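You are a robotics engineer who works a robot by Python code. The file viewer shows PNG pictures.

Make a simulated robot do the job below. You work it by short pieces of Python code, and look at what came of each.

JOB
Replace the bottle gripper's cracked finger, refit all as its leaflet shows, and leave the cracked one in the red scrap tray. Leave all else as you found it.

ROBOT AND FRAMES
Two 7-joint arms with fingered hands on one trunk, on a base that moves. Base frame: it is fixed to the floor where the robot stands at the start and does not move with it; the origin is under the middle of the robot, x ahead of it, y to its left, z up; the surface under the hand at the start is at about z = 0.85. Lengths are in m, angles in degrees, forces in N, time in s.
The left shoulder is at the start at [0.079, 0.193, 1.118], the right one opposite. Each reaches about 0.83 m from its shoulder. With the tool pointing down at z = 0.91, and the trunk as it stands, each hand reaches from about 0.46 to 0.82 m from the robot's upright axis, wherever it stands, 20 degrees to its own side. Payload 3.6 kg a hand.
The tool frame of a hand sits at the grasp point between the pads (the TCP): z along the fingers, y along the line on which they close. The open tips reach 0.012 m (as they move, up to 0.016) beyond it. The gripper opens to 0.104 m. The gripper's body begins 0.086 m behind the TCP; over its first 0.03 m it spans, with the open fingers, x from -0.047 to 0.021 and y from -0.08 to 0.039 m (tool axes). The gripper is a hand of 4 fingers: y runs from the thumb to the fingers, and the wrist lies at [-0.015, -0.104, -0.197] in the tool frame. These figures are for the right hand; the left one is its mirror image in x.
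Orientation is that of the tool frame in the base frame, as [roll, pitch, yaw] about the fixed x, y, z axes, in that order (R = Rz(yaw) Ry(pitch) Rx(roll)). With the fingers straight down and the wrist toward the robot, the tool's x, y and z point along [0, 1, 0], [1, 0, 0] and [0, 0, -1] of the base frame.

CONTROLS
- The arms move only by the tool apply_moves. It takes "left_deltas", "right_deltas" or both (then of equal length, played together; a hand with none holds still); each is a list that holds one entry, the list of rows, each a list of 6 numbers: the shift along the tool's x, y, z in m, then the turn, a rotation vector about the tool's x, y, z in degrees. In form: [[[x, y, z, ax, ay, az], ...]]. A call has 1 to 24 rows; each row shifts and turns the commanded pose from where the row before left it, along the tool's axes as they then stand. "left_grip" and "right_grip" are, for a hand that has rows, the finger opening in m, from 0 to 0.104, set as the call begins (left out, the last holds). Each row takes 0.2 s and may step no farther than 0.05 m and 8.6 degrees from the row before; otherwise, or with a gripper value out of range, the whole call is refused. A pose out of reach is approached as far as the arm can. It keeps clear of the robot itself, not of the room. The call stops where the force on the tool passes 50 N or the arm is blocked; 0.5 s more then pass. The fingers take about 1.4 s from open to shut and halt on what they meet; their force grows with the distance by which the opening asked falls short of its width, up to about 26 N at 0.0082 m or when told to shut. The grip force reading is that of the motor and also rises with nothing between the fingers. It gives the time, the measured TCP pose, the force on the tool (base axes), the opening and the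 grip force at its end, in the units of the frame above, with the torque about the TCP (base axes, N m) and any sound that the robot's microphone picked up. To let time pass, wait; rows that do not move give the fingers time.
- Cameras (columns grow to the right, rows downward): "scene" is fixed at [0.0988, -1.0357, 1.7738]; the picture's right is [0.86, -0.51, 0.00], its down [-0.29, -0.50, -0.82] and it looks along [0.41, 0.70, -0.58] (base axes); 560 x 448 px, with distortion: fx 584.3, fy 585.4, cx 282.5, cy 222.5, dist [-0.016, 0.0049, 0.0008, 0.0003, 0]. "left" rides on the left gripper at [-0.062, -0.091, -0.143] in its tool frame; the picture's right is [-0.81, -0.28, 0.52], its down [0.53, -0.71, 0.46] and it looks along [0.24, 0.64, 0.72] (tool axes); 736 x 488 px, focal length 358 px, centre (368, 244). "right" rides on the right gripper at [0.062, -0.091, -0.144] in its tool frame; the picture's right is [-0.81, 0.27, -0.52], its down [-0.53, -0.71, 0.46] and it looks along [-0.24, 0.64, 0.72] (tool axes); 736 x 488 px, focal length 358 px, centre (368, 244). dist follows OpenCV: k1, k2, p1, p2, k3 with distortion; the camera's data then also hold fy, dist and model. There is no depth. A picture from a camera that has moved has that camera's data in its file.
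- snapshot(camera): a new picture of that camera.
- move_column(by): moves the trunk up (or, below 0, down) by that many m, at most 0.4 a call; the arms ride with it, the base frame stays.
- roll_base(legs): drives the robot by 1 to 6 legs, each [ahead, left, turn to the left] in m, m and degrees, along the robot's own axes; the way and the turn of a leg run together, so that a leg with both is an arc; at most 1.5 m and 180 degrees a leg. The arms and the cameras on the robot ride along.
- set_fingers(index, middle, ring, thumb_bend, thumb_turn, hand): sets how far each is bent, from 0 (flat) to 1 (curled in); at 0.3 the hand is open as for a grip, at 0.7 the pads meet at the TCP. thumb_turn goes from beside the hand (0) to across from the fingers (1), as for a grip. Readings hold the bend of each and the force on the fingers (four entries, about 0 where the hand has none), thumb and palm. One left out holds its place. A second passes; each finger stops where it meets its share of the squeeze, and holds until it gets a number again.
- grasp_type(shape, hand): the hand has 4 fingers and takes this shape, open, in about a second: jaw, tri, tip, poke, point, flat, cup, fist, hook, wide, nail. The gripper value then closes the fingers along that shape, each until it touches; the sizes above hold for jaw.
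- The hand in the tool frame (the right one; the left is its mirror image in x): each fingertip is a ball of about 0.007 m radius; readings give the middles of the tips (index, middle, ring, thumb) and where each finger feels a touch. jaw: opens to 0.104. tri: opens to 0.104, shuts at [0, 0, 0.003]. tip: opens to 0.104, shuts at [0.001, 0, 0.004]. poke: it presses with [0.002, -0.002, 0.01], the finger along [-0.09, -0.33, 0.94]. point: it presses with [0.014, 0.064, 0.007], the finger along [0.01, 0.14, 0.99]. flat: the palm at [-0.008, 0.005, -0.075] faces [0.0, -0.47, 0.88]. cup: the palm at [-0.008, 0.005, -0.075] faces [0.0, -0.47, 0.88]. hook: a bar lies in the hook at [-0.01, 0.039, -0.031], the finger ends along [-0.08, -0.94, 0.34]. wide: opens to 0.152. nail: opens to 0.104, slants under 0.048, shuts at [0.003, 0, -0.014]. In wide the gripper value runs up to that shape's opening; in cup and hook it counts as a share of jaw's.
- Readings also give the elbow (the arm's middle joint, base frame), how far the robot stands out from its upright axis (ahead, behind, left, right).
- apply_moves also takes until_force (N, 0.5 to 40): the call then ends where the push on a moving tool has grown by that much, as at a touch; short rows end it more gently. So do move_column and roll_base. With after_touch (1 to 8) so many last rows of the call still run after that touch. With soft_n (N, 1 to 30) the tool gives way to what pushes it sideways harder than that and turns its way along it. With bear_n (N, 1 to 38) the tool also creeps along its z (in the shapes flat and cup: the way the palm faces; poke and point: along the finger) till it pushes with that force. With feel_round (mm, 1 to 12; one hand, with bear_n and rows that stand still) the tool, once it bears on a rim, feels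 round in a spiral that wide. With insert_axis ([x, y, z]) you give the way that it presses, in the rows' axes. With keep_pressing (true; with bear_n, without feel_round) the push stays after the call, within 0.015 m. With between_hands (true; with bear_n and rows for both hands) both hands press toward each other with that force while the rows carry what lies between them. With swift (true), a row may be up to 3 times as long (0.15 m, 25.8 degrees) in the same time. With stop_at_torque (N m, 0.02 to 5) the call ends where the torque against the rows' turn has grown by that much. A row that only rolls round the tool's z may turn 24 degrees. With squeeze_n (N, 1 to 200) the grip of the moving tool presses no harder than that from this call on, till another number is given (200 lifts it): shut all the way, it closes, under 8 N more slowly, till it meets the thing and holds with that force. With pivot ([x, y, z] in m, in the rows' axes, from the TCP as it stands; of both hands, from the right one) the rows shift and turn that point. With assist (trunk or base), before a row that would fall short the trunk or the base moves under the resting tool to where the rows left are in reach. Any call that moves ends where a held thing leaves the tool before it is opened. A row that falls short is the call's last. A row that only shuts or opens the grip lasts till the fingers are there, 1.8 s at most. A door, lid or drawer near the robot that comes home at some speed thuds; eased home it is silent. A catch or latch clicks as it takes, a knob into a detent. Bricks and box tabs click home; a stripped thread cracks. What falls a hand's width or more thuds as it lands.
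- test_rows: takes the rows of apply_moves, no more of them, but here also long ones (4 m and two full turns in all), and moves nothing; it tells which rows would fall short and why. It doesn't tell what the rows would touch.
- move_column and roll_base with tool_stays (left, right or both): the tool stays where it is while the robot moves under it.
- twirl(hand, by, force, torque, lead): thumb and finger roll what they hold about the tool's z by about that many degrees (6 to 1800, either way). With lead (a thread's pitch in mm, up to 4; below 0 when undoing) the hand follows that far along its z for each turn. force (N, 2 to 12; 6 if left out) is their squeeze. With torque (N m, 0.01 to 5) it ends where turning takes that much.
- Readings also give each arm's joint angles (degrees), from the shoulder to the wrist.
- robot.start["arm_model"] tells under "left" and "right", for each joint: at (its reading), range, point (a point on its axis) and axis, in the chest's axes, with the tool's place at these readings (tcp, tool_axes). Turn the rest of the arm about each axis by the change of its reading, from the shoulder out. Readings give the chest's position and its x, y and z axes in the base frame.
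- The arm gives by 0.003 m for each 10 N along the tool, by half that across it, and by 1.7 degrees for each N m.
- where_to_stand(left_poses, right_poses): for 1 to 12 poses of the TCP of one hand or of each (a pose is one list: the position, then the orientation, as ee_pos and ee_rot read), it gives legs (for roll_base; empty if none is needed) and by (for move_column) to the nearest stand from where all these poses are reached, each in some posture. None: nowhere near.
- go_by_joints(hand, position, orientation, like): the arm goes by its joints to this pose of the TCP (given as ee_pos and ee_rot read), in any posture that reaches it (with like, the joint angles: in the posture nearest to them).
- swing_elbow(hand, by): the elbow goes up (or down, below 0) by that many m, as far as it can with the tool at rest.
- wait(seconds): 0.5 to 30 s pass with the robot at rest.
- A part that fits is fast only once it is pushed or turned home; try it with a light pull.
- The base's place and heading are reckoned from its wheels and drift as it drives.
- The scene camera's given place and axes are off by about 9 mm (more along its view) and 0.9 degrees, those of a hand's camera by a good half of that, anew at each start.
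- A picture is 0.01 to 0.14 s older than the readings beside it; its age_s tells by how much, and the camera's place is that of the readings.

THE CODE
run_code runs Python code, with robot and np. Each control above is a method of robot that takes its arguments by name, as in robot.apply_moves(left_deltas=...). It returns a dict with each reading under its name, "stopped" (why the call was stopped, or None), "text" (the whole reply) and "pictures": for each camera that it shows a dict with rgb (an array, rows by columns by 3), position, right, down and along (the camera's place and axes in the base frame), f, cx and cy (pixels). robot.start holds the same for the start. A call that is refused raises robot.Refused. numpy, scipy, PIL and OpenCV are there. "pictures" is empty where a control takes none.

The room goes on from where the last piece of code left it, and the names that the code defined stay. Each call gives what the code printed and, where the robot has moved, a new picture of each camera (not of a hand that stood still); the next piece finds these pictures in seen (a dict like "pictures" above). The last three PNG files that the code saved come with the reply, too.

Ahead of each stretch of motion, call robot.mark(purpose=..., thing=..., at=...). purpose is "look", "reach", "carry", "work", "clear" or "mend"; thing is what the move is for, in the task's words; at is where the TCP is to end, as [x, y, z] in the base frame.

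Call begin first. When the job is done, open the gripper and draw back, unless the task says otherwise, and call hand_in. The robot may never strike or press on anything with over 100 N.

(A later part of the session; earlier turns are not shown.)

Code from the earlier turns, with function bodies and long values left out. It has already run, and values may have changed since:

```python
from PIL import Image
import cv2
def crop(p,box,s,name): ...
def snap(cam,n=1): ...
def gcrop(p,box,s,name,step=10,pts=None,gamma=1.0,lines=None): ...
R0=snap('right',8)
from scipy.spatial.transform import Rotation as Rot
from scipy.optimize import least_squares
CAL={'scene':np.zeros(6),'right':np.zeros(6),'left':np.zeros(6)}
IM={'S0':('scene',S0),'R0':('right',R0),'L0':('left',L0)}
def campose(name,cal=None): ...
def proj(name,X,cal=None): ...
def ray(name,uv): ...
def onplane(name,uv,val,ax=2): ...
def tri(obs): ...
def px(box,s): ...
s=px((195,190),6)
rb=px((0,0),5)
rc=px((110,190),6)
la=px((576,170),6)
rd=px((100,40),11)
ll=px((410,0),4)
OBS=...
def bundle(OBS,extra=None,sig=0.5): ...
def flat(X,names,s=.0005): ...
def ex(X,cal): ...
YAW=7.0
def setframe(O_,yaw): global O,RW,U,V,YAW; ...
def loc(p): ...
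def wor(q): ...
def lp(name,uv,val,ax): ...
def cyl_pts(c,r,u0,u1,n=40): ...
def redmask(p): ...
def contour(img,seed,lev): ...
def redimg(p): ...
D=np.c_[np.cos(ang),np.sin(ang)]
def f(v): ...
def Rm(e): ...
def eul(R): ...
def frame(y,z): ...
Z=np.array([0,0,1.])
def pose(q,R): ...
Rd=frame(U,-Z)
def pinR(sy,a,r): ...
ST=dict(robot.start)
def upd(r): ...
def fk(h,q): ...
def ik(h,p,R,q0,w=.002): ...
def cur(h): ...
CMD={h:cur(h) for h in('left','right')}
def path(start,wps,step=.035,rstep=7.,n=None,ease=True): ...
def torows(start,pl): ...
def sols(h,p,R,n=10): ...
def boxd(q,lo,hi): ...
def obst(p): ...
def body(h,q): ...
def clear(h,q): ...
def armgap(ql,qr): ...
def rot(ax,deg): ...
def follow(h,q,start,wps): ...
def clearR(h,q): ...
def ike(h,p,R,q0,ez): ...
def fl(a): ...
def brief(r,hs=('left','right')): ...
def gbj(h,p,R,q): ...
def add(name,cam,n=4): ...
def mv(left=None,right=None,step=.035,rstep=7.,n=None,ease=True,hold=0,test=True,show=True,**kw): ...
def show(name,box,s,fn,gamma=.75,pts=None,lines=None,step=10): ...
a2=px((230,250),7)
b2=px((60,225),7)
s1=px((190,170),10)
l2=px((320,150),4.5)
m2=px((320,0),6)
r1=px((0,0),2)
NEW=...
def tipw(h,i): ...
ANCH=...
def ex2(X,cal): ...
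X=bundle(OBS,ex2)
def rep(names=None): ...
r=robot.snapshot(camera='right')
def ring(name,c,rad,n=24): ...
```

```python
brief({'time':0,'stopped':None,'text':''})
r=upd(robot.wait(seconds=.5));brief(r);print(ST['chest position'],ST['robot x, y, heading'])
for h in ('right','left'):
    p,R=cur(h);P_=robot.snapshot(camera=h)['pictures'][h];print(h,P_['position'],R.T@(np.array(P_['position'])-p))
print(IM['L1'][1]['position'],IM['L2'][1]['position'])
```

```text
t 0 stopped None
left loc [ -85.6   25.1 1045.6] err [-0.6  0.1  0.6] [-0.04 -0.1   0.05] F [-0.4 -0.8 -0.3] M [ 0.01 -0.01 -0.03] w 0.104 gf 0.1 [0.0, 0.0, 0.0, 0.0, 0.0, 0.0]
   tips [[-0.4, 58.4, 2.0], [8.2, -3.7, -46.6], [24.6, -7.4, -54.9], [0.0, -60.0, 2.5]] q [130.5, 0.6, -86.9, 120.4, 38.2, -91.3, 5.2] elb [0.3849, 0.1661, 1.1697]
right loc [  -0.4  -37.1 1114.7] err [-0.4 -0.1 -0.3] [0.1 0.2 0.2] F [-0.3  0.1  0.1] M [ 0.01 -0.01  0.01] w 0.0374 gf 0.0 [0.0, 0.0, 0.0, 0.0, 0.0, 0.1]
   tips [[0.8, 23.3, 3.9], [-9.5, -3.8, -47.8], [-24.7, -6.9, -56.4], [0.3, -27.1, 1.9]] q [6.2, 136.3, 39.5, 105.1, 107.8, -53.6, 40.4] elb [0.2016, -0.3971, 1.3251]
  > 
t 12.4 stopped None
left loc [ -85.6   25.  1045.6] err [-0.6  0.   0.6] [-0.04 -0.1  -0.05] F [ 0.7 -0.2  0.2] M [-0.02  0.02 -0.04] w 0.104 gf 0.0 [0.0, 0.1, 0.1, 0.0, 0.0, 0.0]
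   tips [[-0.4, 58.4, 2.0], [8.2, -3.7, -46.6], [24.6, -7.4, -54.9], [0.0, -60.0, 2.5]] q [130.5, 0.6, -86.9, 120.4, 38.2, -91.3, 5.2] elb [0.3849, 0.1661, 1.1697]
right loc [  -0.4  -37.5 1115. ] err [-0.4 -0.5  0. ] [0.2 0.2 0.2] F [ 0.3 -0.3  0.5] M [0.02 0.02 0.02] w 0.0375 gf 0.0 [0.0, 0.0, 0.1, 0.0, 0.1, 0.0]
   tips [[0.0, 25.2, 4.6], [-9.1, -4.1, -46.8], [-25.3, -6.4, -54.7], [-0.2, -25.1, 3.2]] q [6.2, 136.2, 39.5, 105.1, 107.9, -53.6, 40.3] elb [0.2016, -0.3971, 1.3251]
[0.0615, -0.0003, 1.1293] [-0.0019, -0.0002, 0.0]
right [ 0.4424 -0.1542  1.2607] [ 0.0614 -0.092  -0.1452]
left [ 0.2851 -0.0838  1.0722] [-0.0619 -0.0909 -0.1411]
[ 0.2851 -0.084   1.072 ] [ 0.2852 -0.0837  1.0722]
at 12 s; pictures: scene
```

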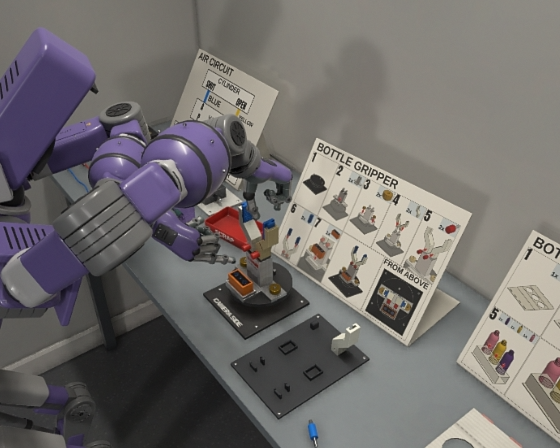

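```python
st=robot.start
for h,nm in (('right','R0'),('left','L0')):
    p=np.array(st[h+'_ee_pos']);R=Rm(st[h+'_ee_rot'])
    for P_ in (st['pictures'][h],IM[nm][1]): print(h,P_['position'],R.T@(np.array(P_['position'])-p),(R.T@np.array([P_['right'],P_['down'],P_['along']]).T).T.ravel())
p=wor([-.0048,-.0851,1.1603]);P_=IM['R1'][1];R=Rot.from_rotvec(RW@np.radians([.1,.3,.3])).as_matrix()@Rd;print('R1',R.T@(np.array(P_['position'])-p))
for h in ('right','left'):
    pf,Rf,_=fk(h,np.array(ST[h+'_joint angles']));p,R=cur(h);print(h,'fk-ee in tool',R.T@(pf-p)*1000,np.degrees(Rot.from_matrix(R.T@Rf).as_rotvec()))
add('L3','left',4);add('R3','right',6)
a=IM['L0'][1]['rgb'][130:488,150:480];b=IM['L3'][1]['rgb'][130:488,150:480]
Image.fromarray(np.dstack([a[...,1],b[...,1],b[...,1]])).resize((990,1074),Image.BICUBIC).save('a.png')
a=IM['R0'][1]['rgb'][130:488,300:630];b=IM['R3'][1]['rgb'][130:488,300:630]
Image.fromarray(np.dstack([a[...,1],b[...,1],b[...,1]])).resize((990,1074),Image.BICUBIC).save('b.png')
show('R3',(310,240,430,430),7,'c.png',pts=ring('R3',tipw('right',0),.007)+ring('R3',tipw('right',3),.007))
```

```text
right [ 0.2962 -0.3592  1.3211] [ 0.062  -0.0911 -0.1437] [-0.81    0.2749 -0.518  -0.5325 -0.7148  0.4534 -0.2456  0.643   0.7254]
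right [ 0.2962 -0.3592  1.3211] [ 0.062  -0.0911 -0.1437] [-0.81    0.2749 -0.518  -0.5325 -0.7148  0.4534 -0.2456  0.643   0.7254]
left [0.407  0.0191 1.4021] [-0.0627 -0.0907 -0.1446] [-0.8108 -0.2733  0.5175  0.5306 -0.7165  0.4529  0.247   0.6417  0.726 ]
left [0.407  0.0191 1.4021] [-0.0627 -0.0907 -0.1446] [-0.8108 -0.2733  0.5175  0.5306 -0.7165  0.4529  0.247   0.6417  0.726 ]
R1 [ 0.0609 -0.0927 -0.144 ]
right fk-ee in tool [ 0.1637 -0.5292 -0.8771] [-0.0592  0.0596 -0.0336]
left fk-ee in tool [-1.0342  0.9797  0.384 ] [-0.0636  0.031   0.1539]
at 12 s; pictures: a.png, b.png, c.png
```

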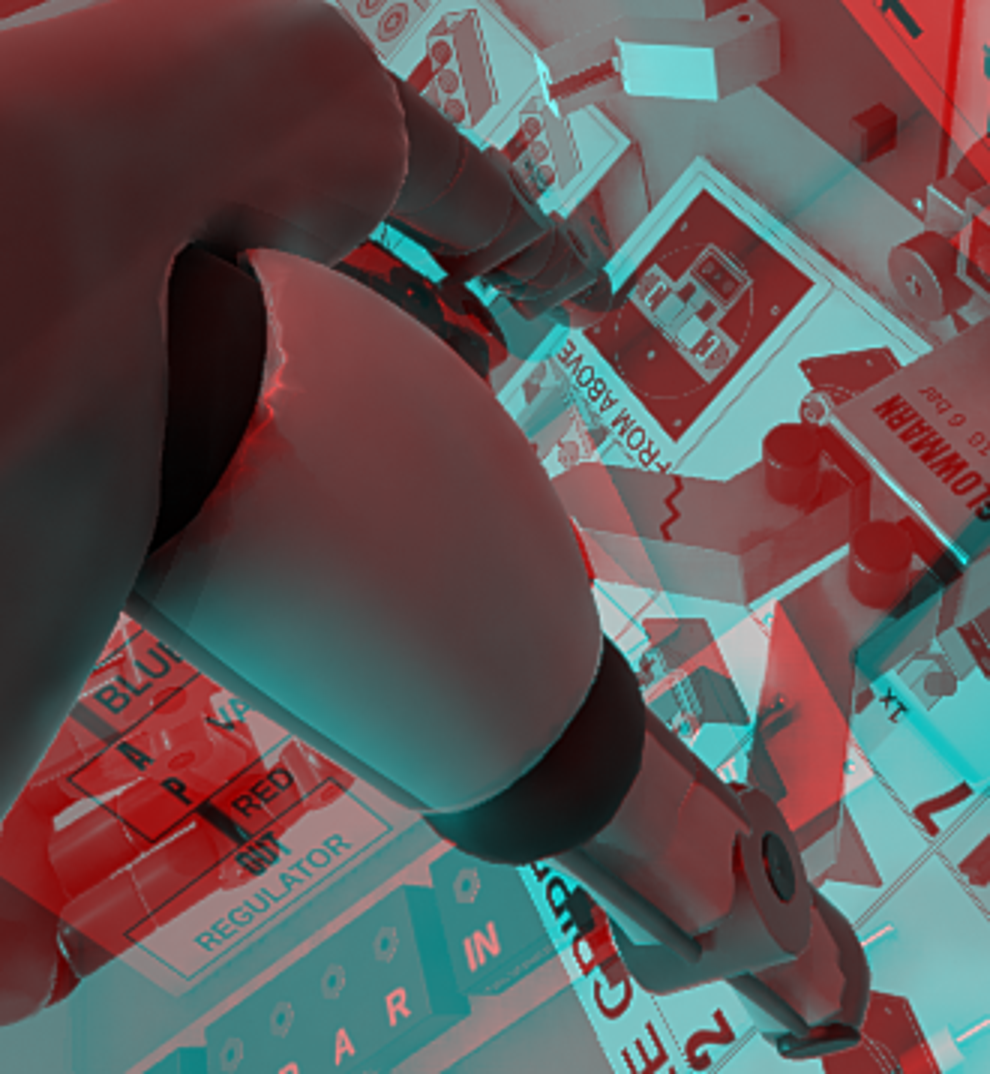

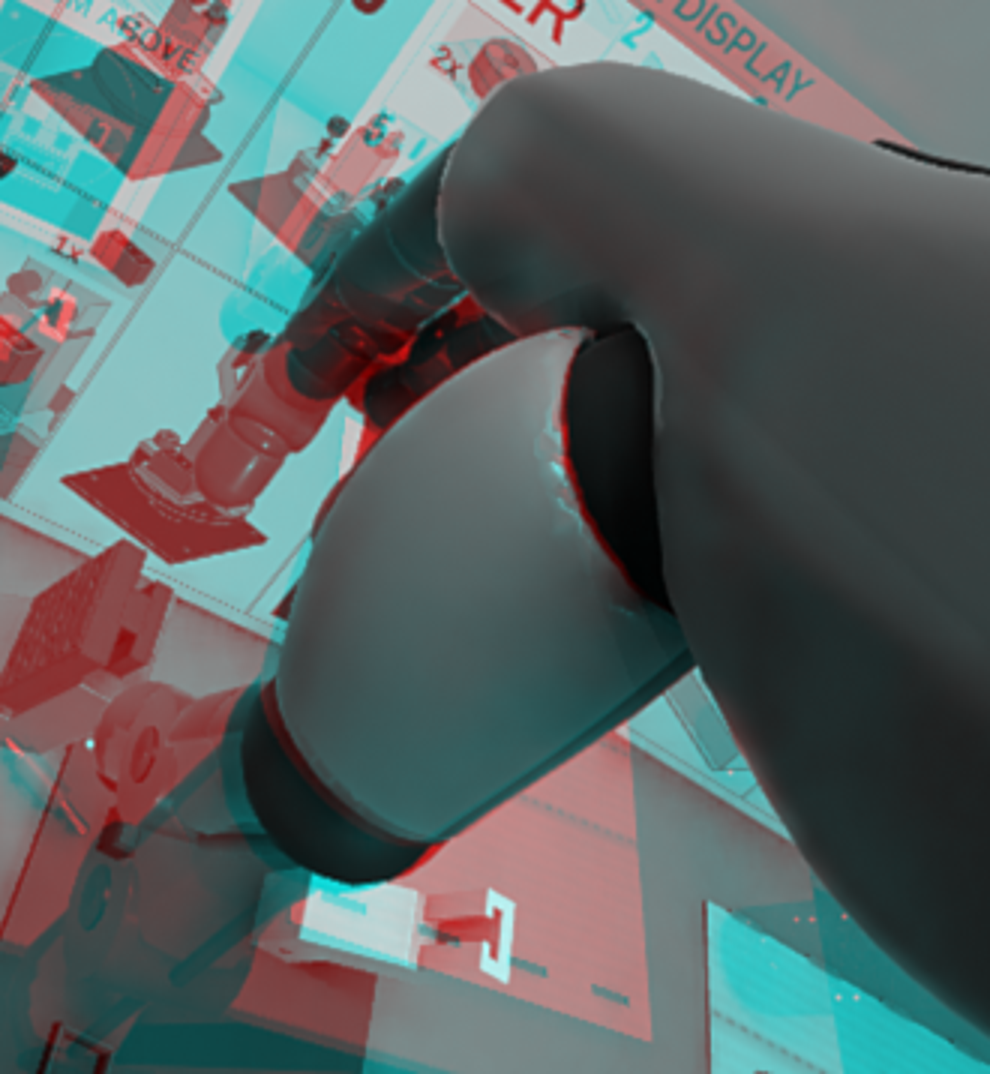

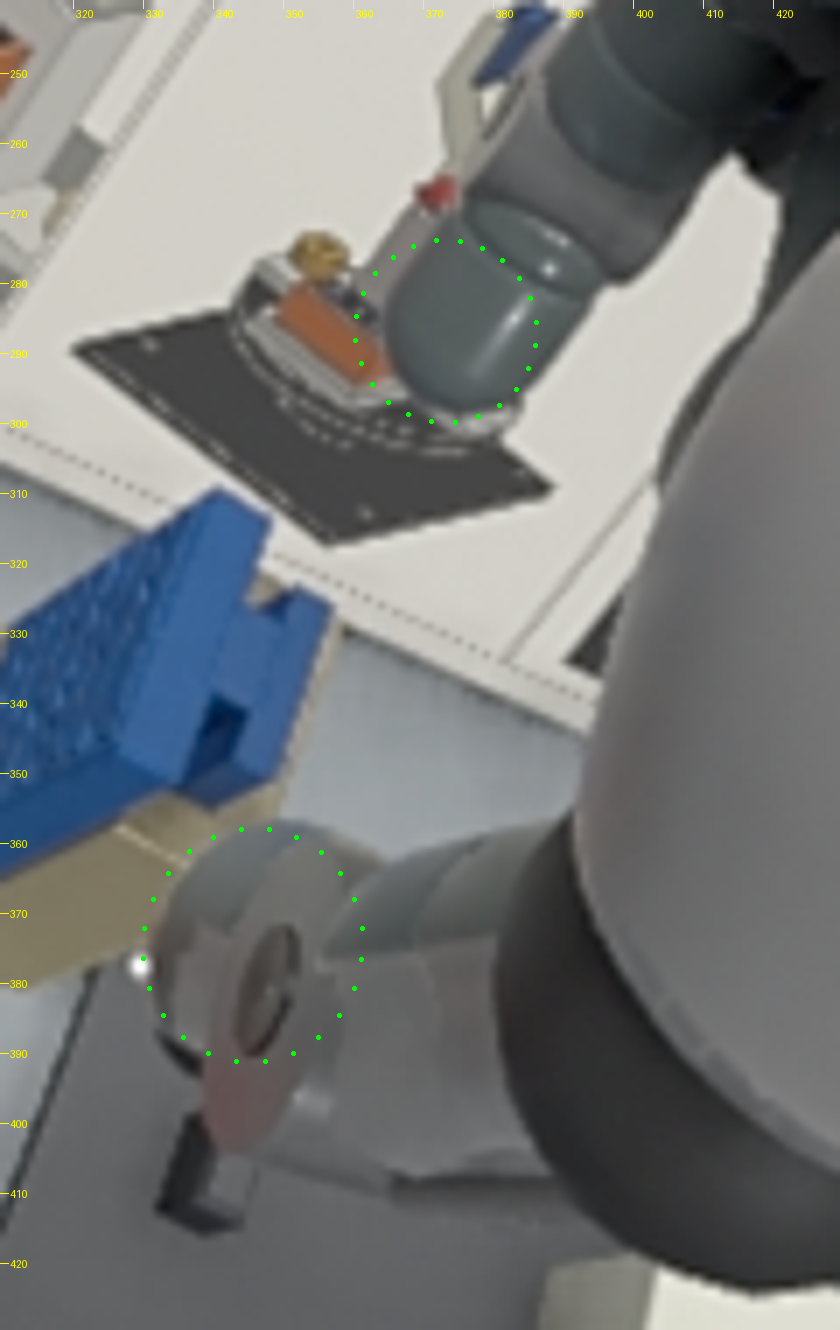

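```python
EE={'R0':(np.array(st['right_ee_pos']),Rm(st['right_ee_rot'])),'L0':(np.array(st['left_ee_pos']),Rm(st['left_ee_rot'])),
 'R1':(wor([-.0048,-.0851,1.1603]),Rot.from_rotvec(RW@np.radians([.1,.3,.3])).as_matrix()@Rd),
 'R2':(wor([-.0004,-.0371,1.1147]),Rot.from_rotvec(RW@np.radians([.1,.2,.2])).as_matrix()@Rd),'L2':cur('left'),'L3':cur('left'),'R3':cur('right')}
MOUNT={'right':np.array([.062,-.091,-.1437]),'left':np.array([-.062,-.091,-.1437])}
MR={'right':np.array([[-0.81,0.2749,-0.518],[-0.5325,-0.7148,0.4534],[-0.2456,0.643,0.7254]]).T,'left':np.array([[-0.81,-0.2749,0.518],[0.5325,-0.7148,0.4534],[0.2456,0.643,0.7254]]).T}
def orth(M): U_,_,Vt=np.linalg.svd(M);return U_@Vt
MR={k:orth(v) for k,v in MR.items()}
GIVEN={n:dict(IM[n][1]) for n in IM}
def camtool(n):
    cam,_=IM[n];p=GIVEN[n];M=orth(np.array([p['right'],p['down'],p['along']],float).T);R=M@MR[cam].T;return np.array(p['position'])-R@MOUNT[cam],R
def sethyp(H):
    for n in EE:
        cam=IM[n][0];p=dict(GIVEN[n])
        if H==2:
            p['position']=EE[n][0]+camtool(n)[1]@MOUNT[cam]
        IM[n]=(cam,p)
def tool(n,H): return camtool(n) if H==1 else (EE[n][0],camtool(n)[1])
for n in EE: print(n,(camtool(n)[0]-EE[n][0])*1000,np.degrees(Rot.from_matrix(camtool(n)[1]@EE[n][1].T).as_rotvec()))
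c3=px((310,240),7)
RES={}
for H in (1,2):
    sethyp(H)
    def tw(n,t): p,R=tool(n,H);return p+R@(np.array(t)/1000)
    ANCH=[('R2',tw('R2',[.8,23.3,3.9]),a2(1020,277),1.5),('R3',tw('R3',[0,25.2,4.6]),c3(467,330),1.5),('S1',tw('R2',[.8,23.3,3.9]),s1(865,378),.7),('S1',tw('R2',[.3,-27.1,1.9]),s1(658,465),.7),('S1',tw('L2',[-.4,58.4,2]),s1(428,905),.7),('L2',tw('L2',[-.4,58.4,2]),l2(103,352),1.5)]
    X=bundle(OBS,ex2)
    e=np.concatenate([proj(i,X[n])-u for n in X for i,u in OBS[n].items()])
    print(H,'rms',e.std(),'mat',loc(X['matcNL'])*1000,'padNI',loc(X['padNI'])*1000,'pad in tool',tool('R3',H)[1].T@(np.mean([X[k] for k in('padNI','padNO','padFI','padFO')],0)-tool('R3',H)[0])*1000)
    for c in CAL: print('  ',c,np.degrees(CAL[c][:3]),CAL[c][3:])
    print('  ',[ (proj(n,p)-uv).round(1) for n,p,uv,s_ in ANCH]);RES[H]=(X,{k:v.copy() for k,v in CAL.items()})
```

```text
R0 [-0.15   -0.0019 -0.0406] [-0.001   0.0005  0.0005]
L0 [-0.0278 -0.4649  0.7609] [-0.0145  0.0518  0.1449]
R1 [-1.1619 -1.0177  0.487 ] [ 0.1026 -0.1519  0.0291]
R2 [-0.4024 -0.3195  1.5787] [ 0.135  -0.0707  0.1668]
L2 [ 2.316   0.2938 -1.1365] [ 0.0813  0.0105 -0.0981]
L3 [ 2.2063  0.1728 -1.1432] [ 0.0819  0.0126 -0.1055]
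R3 [-0.5575 -0.2414  1.5242] [ 0.0992 -0.0833  0.1634]
1 rms 0.25693732094125155 mat [-154.529  -116.4524  855.6355] padNI [  -7.4196  -31.2629 1086.6309] pad in tool [ 3.1978  5.6111 29.8897]
   scene [-0.7258 -0.2646  0.1717] [-0.0043  0.001   0.0177]
   right [ 0.7077 -0.0731  0.3541] [ 0.0016 -0.0037  0.0047]
   left [-0.2804  0.1094  0.2863] [-0.0031 -0.      0.01  ]
   [array([-1.5, -0.7]), array([-1. ,  0.2]), array([-0.1,  0.1]), array([-0.2, -0.2]), array([-0.,  0.]), array([2.8, 0.4])]
2 rms 0.35104031258566115 mat [-156.0183 -117.1235  855.0595] padNI [  -8.026   -30.9214 1086.7111] pad in tool [ 3.4099  4.5468 28.3039]
   scene [-0.8194 -0.306   0.148 ] [-0.0038 -0.0004  0.0139]
   right [0.4995 0.0277 0.1685] [ 0.0017 -0.0046  0.0026]
   left [-0.3758  0.1693  0.2914] [-0.0024 -0.0004  0.0102]
   [array([-2.4, -0.8]), array([-2. ,  0.1]), array([0.2, 0.4]), array([0.1, 0.2]), array([-0.7, -0.4]), array([1.2, 0.5])]
at 12 s; pictures: none, as the robot has not moved
```

```python
sethyp(1);X,c_=RES[1];CAL.update(c_)
def yawof(a,b,off=0): d=X[b]-X[a];return np.degrees(np.arctan2(d[1],d[0]))+off
ys=[yawof('matNL','matFL'),yawof('bNR','bFR'),yawof('bNL','bFL'),yawof('nutR','nutL',-90),yawof('flNR','flNL',-90),yawof('bNR','bNL',-90),yawof('matNR','matNL',-90)];print(ys)
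setframe((X['nutR']+X['nutL']+X['flNL']+X['flNR']+X['flFL']+X['flFR'])/6,float(np.mean(ys)));print(O,YAW)
Rd=frame(U,-Z);RP=pinR(-1,25,15)
for n in X: print(n,(loc(X[n])*1000).round(1),end='; ')
CK=[('R0',-1,contour(redimg(R0),(95,136),65)),('S1',-1,contour(redimg(IM['S1'][1]),(254,254),75)),('R2',-1,contour(redimg(IM['R2'][1]),(240,380),55)),('R1',-1,contour(redimg(IM['R1'][1]),(172,356),55)),('L2',-1,contour(redimg(IM['L2'][1]),(413,283),45))]
def f(v):
    r=[]
    for im,sg,c in CK:
        q=proj(im,cyl_pts((v[0],v[1]),v[2],v[3],v[4])); r.append((q@D.T).max(0)-(c@D.T).max(0))
    return np.concatenate(r)
so=least_squares(f,[-.016,.996,.0075,-.03,-.0135],x_scale=.001,loss='soft_l1');print('\nknob',so.x*1000,so.fun.reshape(5,-1).std(1))
for n,uv in dict(a=m2(648,513),b=m2(733,561),c=m2(733,744),d=m2(653,684)).items(): print(n,lp('L2',uv,.8625,2)*1000)
for n,o in dict(a={'L2':m2(648,513),'R0':rc(604,614),'S0':s(545,981)},b={'L2':m2(733,561),'R0':rc(497,570),'S0':s(500,943)},c={'L2':m2(733,744),'R0':rc(572,452),'S0':s(573,902)},d={'L2':m2(653,684),'R0':rc(662,491),'S0':s(617,937)}).items(): print(n,loc(tri(o))*1000)
```

```text
[np.float64(6.920258053519327), np.float64(7.033839416102367), np.float64(6.812942598508413), np.float64(6.827890354460877), np.float64(6.738922965617775), np.float64(6.861159670635729), np.float64(6.868281529081216)]
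[ 0.5407 -0.1617  0.    ] 6.866184941132244
matFL [  60.9 -127.8  857.8]; matNL [-152.3 -128.   857.6]; matNR [-152.3 -271.7  857.5]; matcNL [-158.8 -120.4  855.6]; matcNR [-158.6 -279.1  855.6]; matcFL [  69.6 -119.9  855.7]; bFR [ 60.9 -71.6 860. ]; bNR [-62.3 -72.  859.9]; bNL [-62.3  72.2 860. ]; bcNL [-99.2  84.2 858.4]; bcNR [-99.2 -83.9 858.4]; bcFR [ 73.  -84.  858.4]; nutR [ -0.1 -56.2 925. ]; nutL [ -0.1  56.  924.8]; flNL [-19.6  70.  909.2]; flNR [-19.9 -70.  909.1]; flFR [ 20.  -69.9 908.9]; camNL [-63.1  27.9 937. ]; camNR [-62.2 -28.3 936.8]; camFR [-37.2 -27.9 937.2]; camFL [-37.2  28.3 937.4]; LpadNI [ -11.7   33.6 1086.5]; LfKnee [ -12.8    7.1 1017.6]; nfTopNO [  21.5 -264.5  947.4]; nfTopFO [  47.8 -264.7  948.4]; nfTopFI [  47.3 -252.3  948.9]; nfTopNI [  21.9 -252.2  948.6]; nfBotNO [  21.7 -235.1  858.1]; nfKnee [  22.5 -217.7  889.6]; nfHole [  21.7 -225.5  869.4]; leafBR [ 154.8 -302.7  856.3]; leafTR [ 301.  -288.2 1116.8]; leafTL [ 261.9  129.7 1117.5]; flFL [ 19.7  70.  909.3]; bFL [ 61.3  72.1 860.1]; leafBL [112.5 115.5 857.1]; LpadNO [ -11.5   39.3 1085.9]; LpadFI [  12.4   33.5 1086.7]; LpadFO [  12.6   39.5 1086.2]; LfTopNO [ -12.6   52.4 1076.2]; LfTopFO [  13.6   52.2 1075.9]; LfKneeF [  13.4    6.7 1017.5]; padNI [ -11.9  -34.9 1086.6]; padNO [ -11.7  -40.7 1086.5]; padFI [  12.   -35.4 1086.7]; padFO [  11.9  -40.7 1086.7]; padTN [  -7.7  -48.1 1086.7]; padTF [   7.9  -48.4 1086.6]; padBNI [ -11.9  -34.2 1048.1]; padBNO [ -12.5  -39.8 1048.3]; oKnee [ -12.4   -7.7 1017.3]; oKneeF [  13.    -7.4 1017.6]; oElb [ -12.5  -52.5 1034.4]; oKneeO [ -12.8  -26.  1009.1]; 
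knob [-16.4534 996.5707   6.3126 -27.8048 -13.3865] [0.6305 0.4419 0.2737 0.8019 0.6281]
a [ -58.6115 -174.1267  862.5   ]
b [ -58.6913 -152.4239  862.5   ]
c [ -26.8543 -151.0369  862.5   ]
d [ -28.4007 -172.8313  862.5   ]
a [ -60.3791 -171.1602  864.3018]
b [ -61.4112 -148.6475  864.8922]
c [ -29.6451 -148.9732  863.9427]
d [ -29.4094 -170.3386  863.9773]
at 12 s; pictures: none, as the robot has not moved
```

```python
def add(name,cam,n=4):
    IM[name]=(cam,snap(cam,n));GIVEN[name]=dict(IM[name][1])
    if cam!='scene':
        EE[name]=cur(cam);TIPS[name]=np.array(ST[cam+'_fingertips'])
    return IM[name][1]
TIPS={}
def true(h):
    add('_',h,1);return camtool('_')
def off(h): return true(h)[0]-CMD[h][0]
def tinfo(h):
    p,R=true(h);T=np.array(ST[h+'_fingertips'])
    print(h,'true',(loc(p)*1000).round(1),'dR',(np.degrees(Rot.from_matrix(R@CMD[h][1].T).as_rotvec())@RW).round(2),'tips',[(loc(p+R@t)*1000).round(1).tolist() for t in T])
o=off('right');print(o*1000)
G=wor([0,-.0377,1.0855])
robot.mark(purpose='reach',thing='pad of the cracked finger',at=fl(G))
r=mv(right=[(G-o,Rd)],n=4,hold=1)
tinfo('right');add('R4','right',4);add('S4','scene',6)
def tips(name,ids=(0,3),rad=.0065,view=None):
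    p,R=camtool(name);return sum([ring(view or name,p+R@TIPS[name][i],rad) for i in ids],[])
show('R4',(310,250,430,390),9,'a.png',pts=tips('R4'))
show('S4',(235,190,300,250),16,'b.png',pts=tips('R4',view='S4'))
```

```text
[-0.8904 -0.8143  1.5242]
t 13.5 stopped None
right loc [   0.9  -38.5 1084.2] err [-0.1 -1.5  0.2] [-0.1   0.1   0.03] F [-0.3 -0.1  1. ] M [0.   0.02 0.02] w 0.0375 gf 0.0 [0.0, 0.0, 0.1, 0.0, 0.0, 0.0]
   tips [[0.0, 25.2, 4.6], [-9.1, -4.1, -46.8], [-25.3, -6.4, -54.7], [-0.2, -25.1, 3.2]] q [1.9, 135.4, 40.1, 107.7, 101.3, -51.2, 45.5] elb [0.2166, -0.3963, 1.3113]
  > right joints allow a turn about the tool's z of: [70.0, -110.0]
right true [   0.1  -37.4 1084.3] dR [0.02 0.13 0.21] tips [[25.3, -37.3, 1079.6], [-3.8, -46.6, 1131.1], [-6.0, -62.8, 1139.0], [-25.0, -37.7, 1081.1]]
at 14 s; pictures: scene, right, a.png, b.png
```

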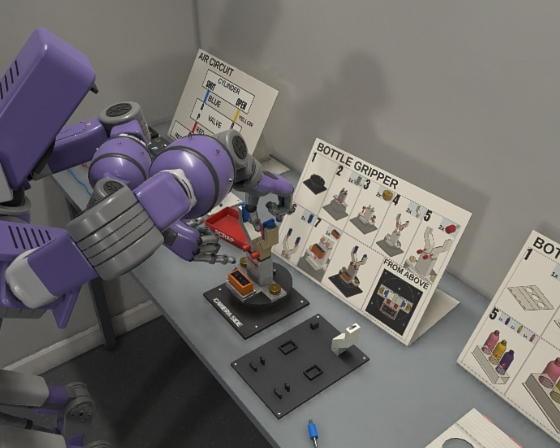

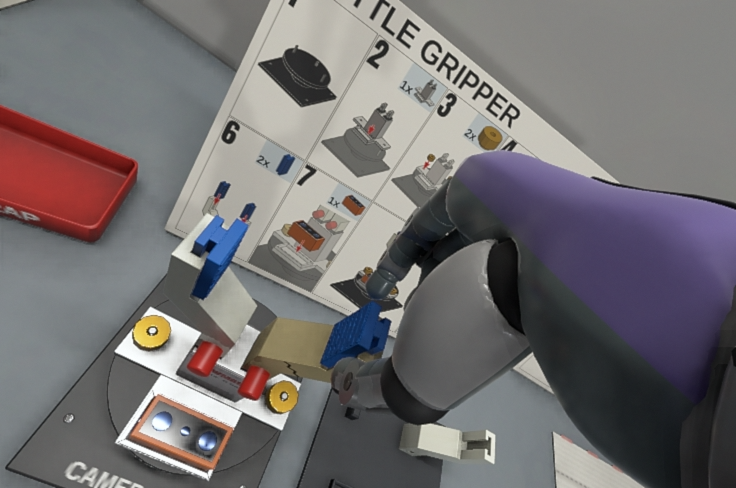

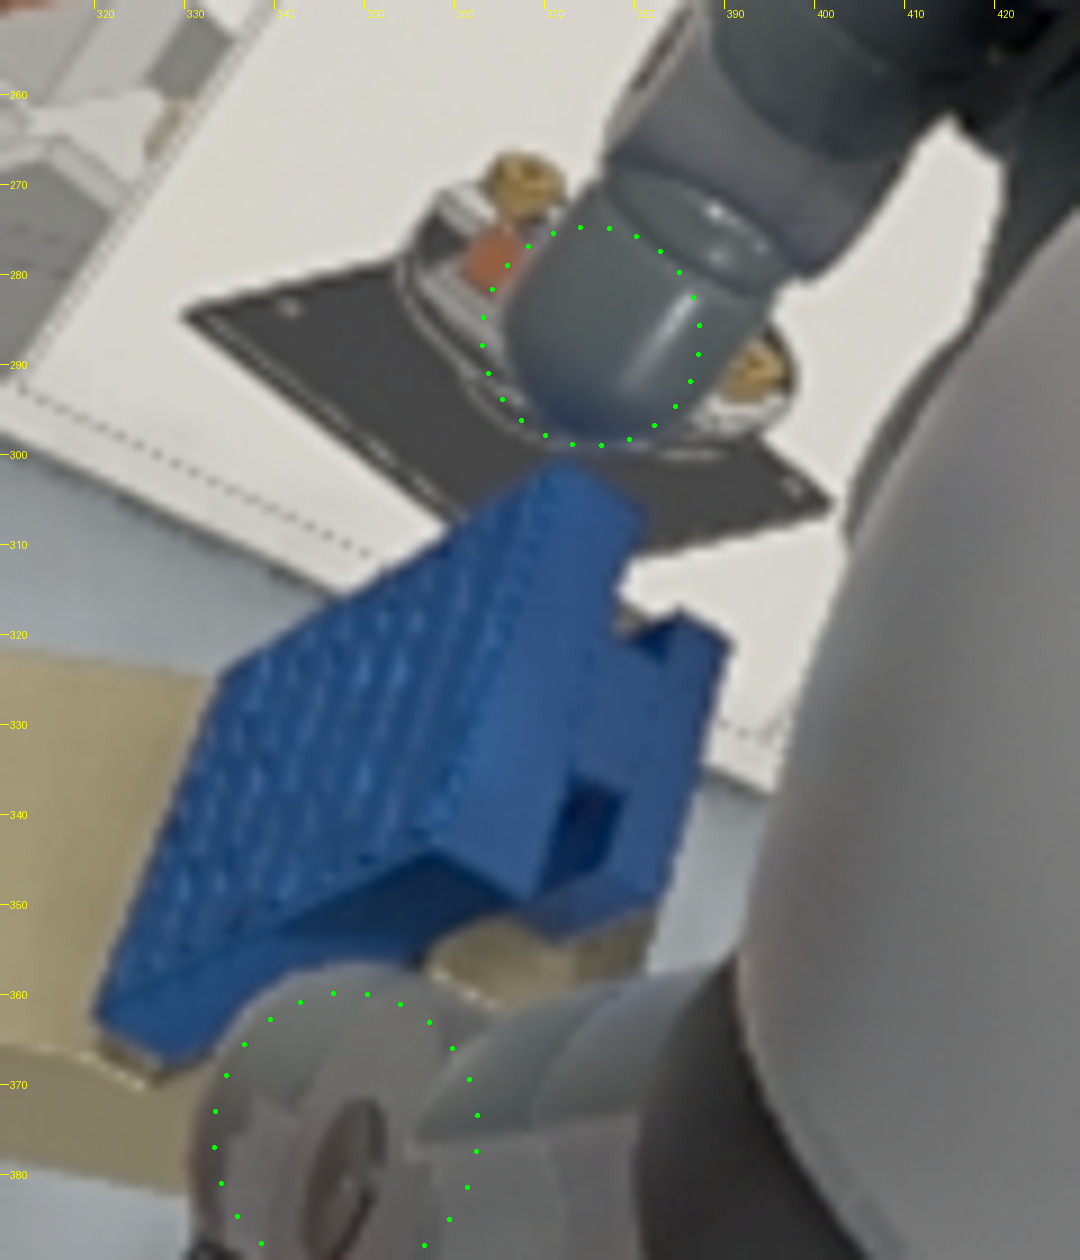

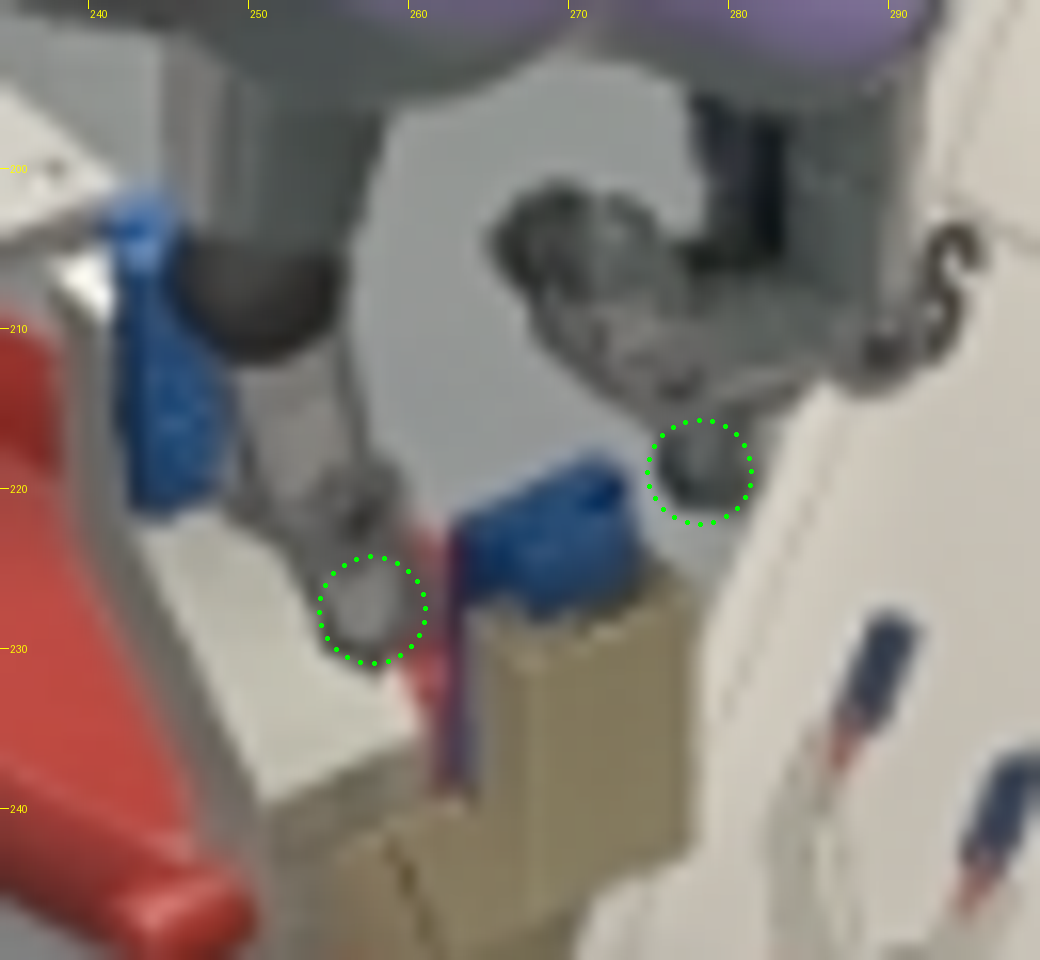

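```python
def rel(h,d,R=None): return (CMD[h][0]+RW@np.array(d,float),CMD[h][1] if R is None else R)
r=mv(right=[rel('right',[0,-.0002,.0012])],n=1,hold=5,right_grip=0.0,squeeze_n=20)
tinfo('right');add('R5','right',4);add('S5','scene',6)
show('R5',(310,250,430,390),9,'a.png',pts=tips('R5'))
show('S5',(235,190,300,250),16,'b.png',pts=tips('R5',view='S5'))
```

```text
t 15.2 stopped None
right loc [   1.3  -37.6 1084.1] err [ 0.3 -0.4 -1.1] [-0.1   0.1   0.03] F [-0.6 -0.   0.2] M [ 0.03  0.01 -0.02] w 0.02 gf 20.0 [17.9, 0.0, 0.0, 0.0, 18.0, 0.0]
   tips [[-0.1, 14.7, 2.6], [-8.2, -3.1, -51.9], [-25.4, -6.7, -60.3], [0.1, -17.6, 2.5]] q [2.1, 135.4, 40.2, 107.5, 101.6, -51.4, 45.3] elb [0.2166, -0.3986, 1.314]
  > right_touch: [[0.0006, 0.0116, 0.0034], -, -, [0.0004, -0.0122, 0.0018]]
  > right joints allow a turn about the tool's z of: [70.0, -110.0]
right true [   1.4  -39.4 1086.1] dR [ 0.01 -0.1   0.14] tips [[16.1, -39.4, 1083.6], [-1.7, -47.6, 1138.0], [-5.3, -64.8, 1146.4], [-16.2, -39.3, 1083.6]]
at 15 s; pictures: scene, right, a.png, b.png
```

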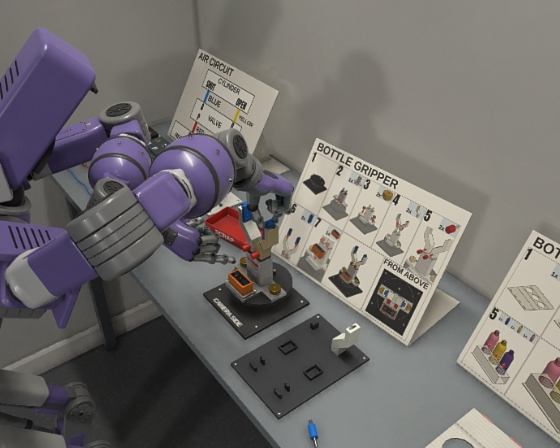

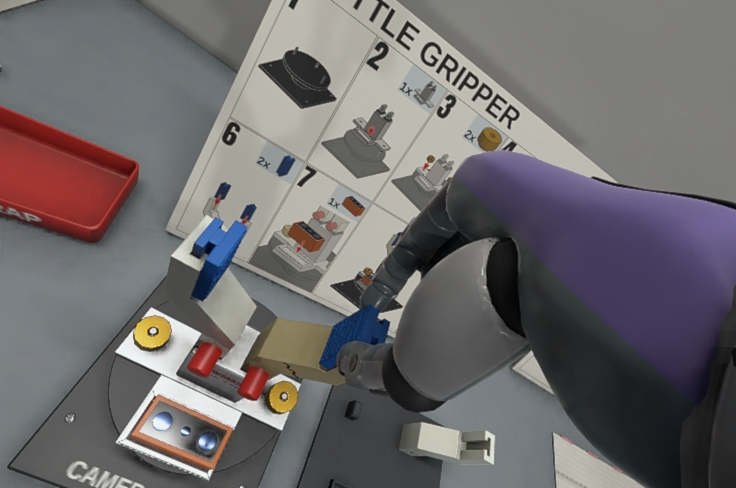

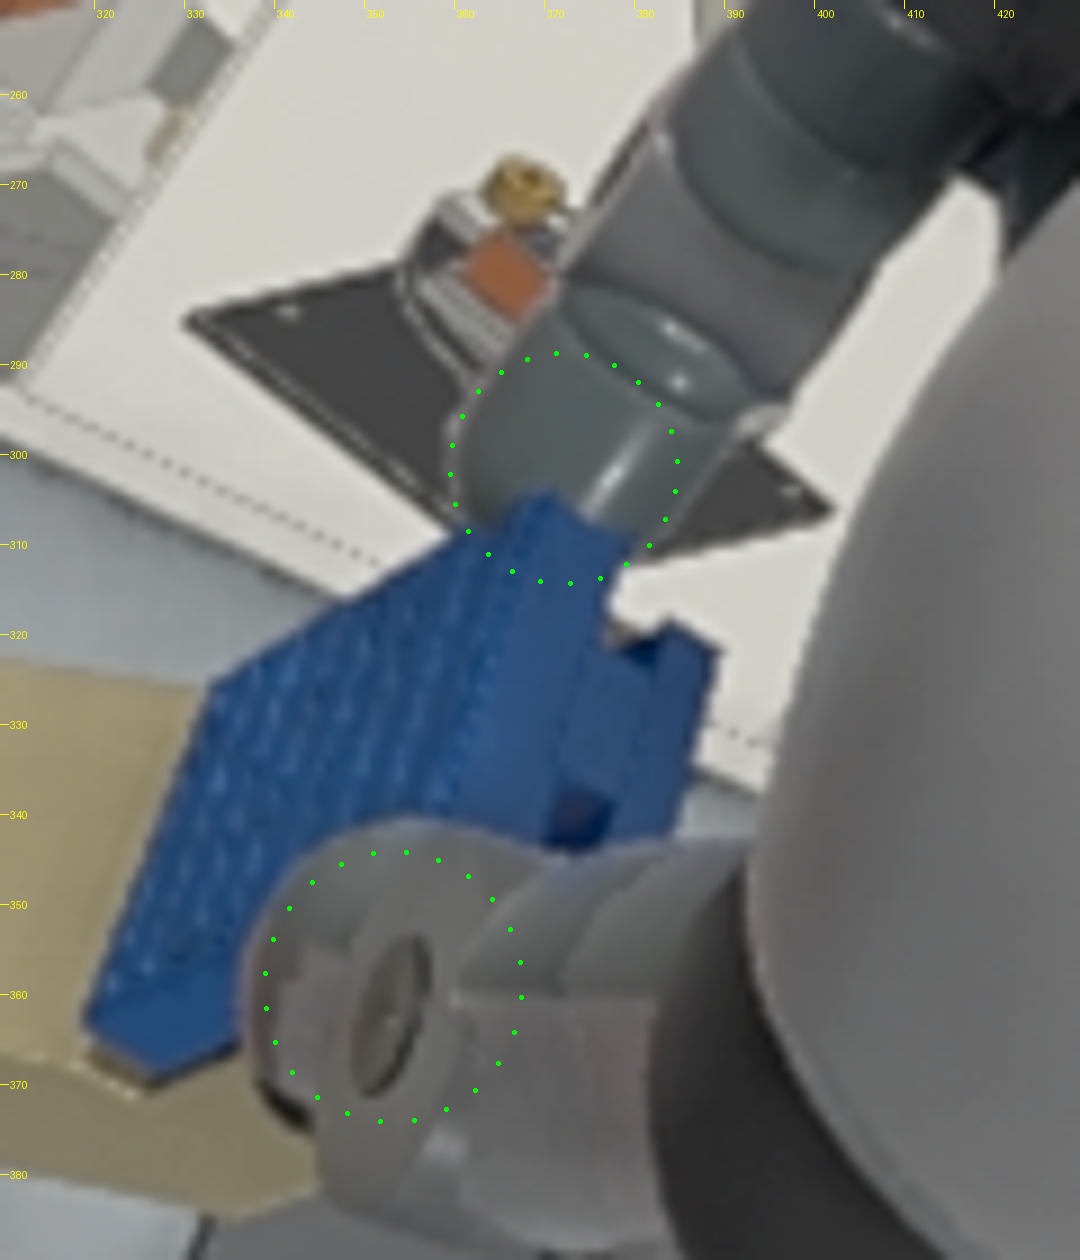

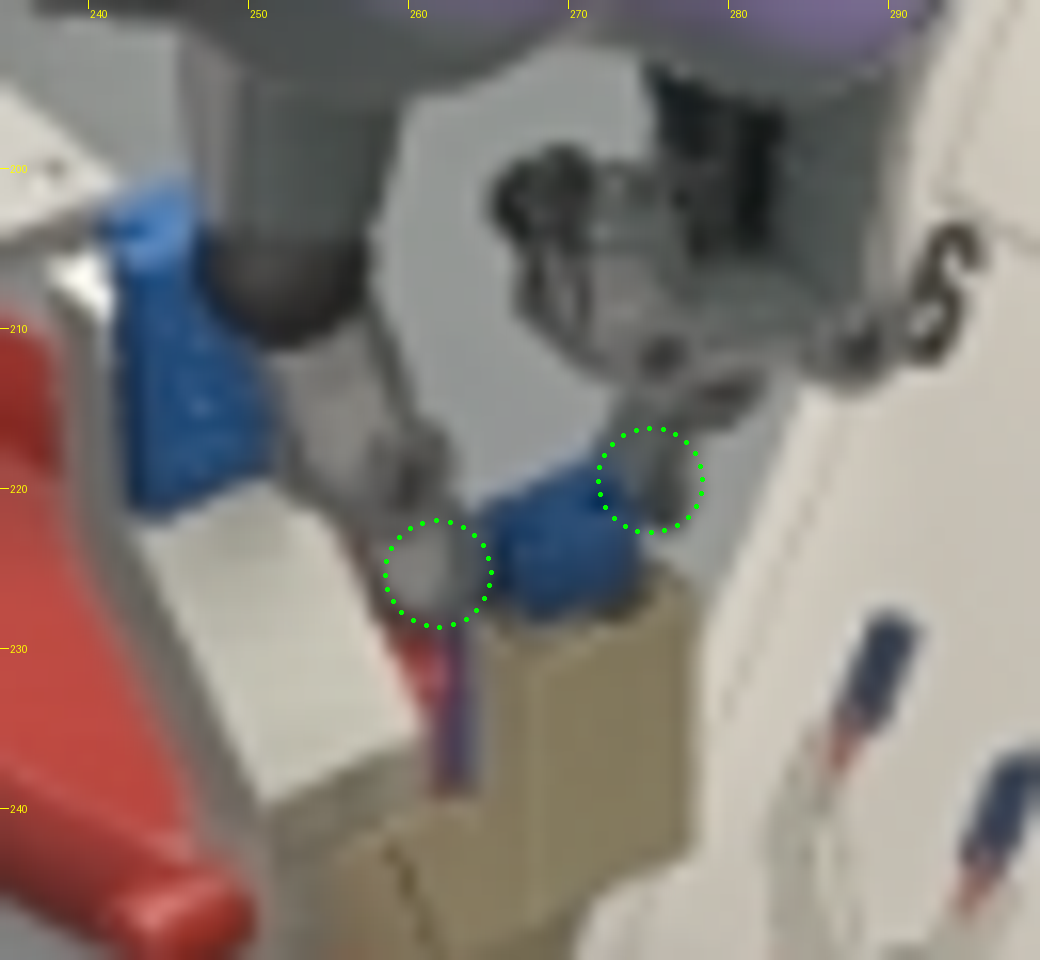

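```python
def gray(n): return cv2.cvtColor(IM[n][1]['rgb'],cv2.COLOR_RGB2GRAY)
def track(a,b,P3,win=15):
    ua=proj(a,P3).astype(np.float32);ub=proj(b,P3).astype(np.float32)
    ga,gb=[cv2.resize(gray(n),None,fx=2,fy=2,interpolation=cv2.INTER_CUBIC) for n in(a,b)]
    u2,s_,e=cv2.calcOpticalFlowPyrLK(ga,gb,(ua*2+.5).reshape(-1,1,2),(ub*2+.5).reshape(-1,1,2),winSize=(win*2,win*2),maxLevel=1,flags=cv2.OPTFLOW_USE_INITIAL_FLOW)
    return (u2.reshape(-1,2)-.5)/2
def pnp(name,P3,uv,sig=.3,sp=.003,sr=.01):
    cam=IM[name][0];p0,R0_=camtool(name);keep=IM[name]
    def setp(v):
        R=Rot.from_rotvec(v[3:]).as_matrix()@R0_;p=p0+v[:3];d=dict(keep[1]);M=R@MR[cam]
        d.update(position=p+R@MOUNT[cam],right=M[:,0],down=M[:,1],along=M[:,2]);IM[name]=(cam,d);return p,R
    def f(v): setp(v);return np.r_[((proj(name,P3)-uv)/sig).ravel(),v[:3]/sp,v[3:]/sr]
    so=least_squares(f,np.zeros(6),x_scale=.001,loss='soft_l1');p,R=setp(so.x);return p,R,so.fun[:-6].std()*sig
A_,B_,C_=X['leafBR'],X['leafTR'],X['leafTL'];nl=np.cross(B_-A_,C_-B_);nl/=np.linalg.norm(nl)
def leafpts(name,mask):
    c=cv2.goodFeaturesToTrack(gray(name),40,.05,12,mask=mask).reshape(-1,2);out=[]
    for uv in c:
        o,d=ray(name,uv);out.append(o+d*((A_-o)@nl)/(d@nl))
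    return out
m=np.zeros((488,736),np.uint8);cv2.fillPoly(m,[np.array([[285,10],[440,120],[400,190],[330,250],[260,240],[250,190],[215,180]])],255)
P3=np.array(leafpts('R2',m)+[X[k] for k in('nutL','nutR','flNL','bNL','LpadFI','LpadNO','LfTopNO','LfTopFO','camFL','camFR','camNL','bcNL','leafBL')])
for n in ('R2','R3','R4','R5'):
    uv=track('R2',n,P3);g=camtool(n)[0];p,R,e=pnp(n,P3,uv);print(n,'vision',(loc(p)*1000).round(2),(np.degrees(Rot.from_matrix(R@Rd.T).as_rotvec())@RW).round(2),'cam',(loc(g)*1000).round(1),'ee',(loc(EE[n][0])*1000).round(1),round(e,2))
print('cmd R2',loc(np.array([.5411,-.2025,1.115]))*1000,'cmd R5',loc(CMD['right'][0])*1000)
```

```text
R2 vision [  -5.3   -40.98 1116.28] [0.22 0.11 0.5 ] cam [  -5.3  -41.  1116.3] ee [  -4.9  -40.7 1114.7] 0.0
R3 vision [  -5.46  -41.13 1116.33] [0.28 0.12 0.5 ] cam [  -5.4  -41.3 1116.5] ee [  -4.9  -41.1 1115. ] 0.04
R4 vision [   0.95  -37.72 1083.8 ] [-0.06 -0.08  0.14] cam [   0.1  -37.4 1084.3] ee [   0.9  -38.5 1084.2] 2.07
R5 vision [   1.05  -37.73 1085.5 ] [0.07 0.02 0.28] cam [   1.4  -39.4 1086.1] ee [   1.3  -37.6 1084.1] 0.38
cmd R2 [  -4.489   -40.5793 1115.    ] cmd R5 [   0.9814  -37.198  1085.1758]
at 15 s; pictures: none, as the robot has not moved
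```

```python
G_PAD=CMD['right']
robot.mark(purpose='work',thing='pad of the cracked finger',at=fl(rel('right',[0,0,.04])[0]))
r=mv(right=[rel('right',[0,0,.040])],n=6,until_force=18)
add('R6','right',4);add('S6','scene',6)
show('R6',(280,250,430,420),7,'a.png')
show('S6',(235,170,300,250),13,'b.png')
```

```text
t 17.1 stopped None
right loc [   0.3  -38.3 1126.6] err [-0.7 -1.1  1.4] [-0.1  -0.    0.03] F [-0.5  0.4  0.1] M [0.01 0.03 0.  ] w 0.0196 gf 19.5 [18.0, 0.1, 0.0, 0.1, 18.0, 0.0]
   tips [[1.2, 14.5, 3.4], [-8.2, -2.3, -58.1], [-23.8, -4.5, -65.3], [0.1, -17.6, 2.5]] q [4.2, 136.2, 43.1, 103.0, 107.3, -56.3, 40.3] elb [0.2064, -0.3956, 1.321]
  > right_touch: [[0.0009, 0.0115, 0.0029], -, -, [-0.0002, -0.0117, 0.0019]]
  > right joints allow a turn about the tool's z of: [70.0, -100.0]
at 17 s; pictures: scene, right, a.png, b.png
```

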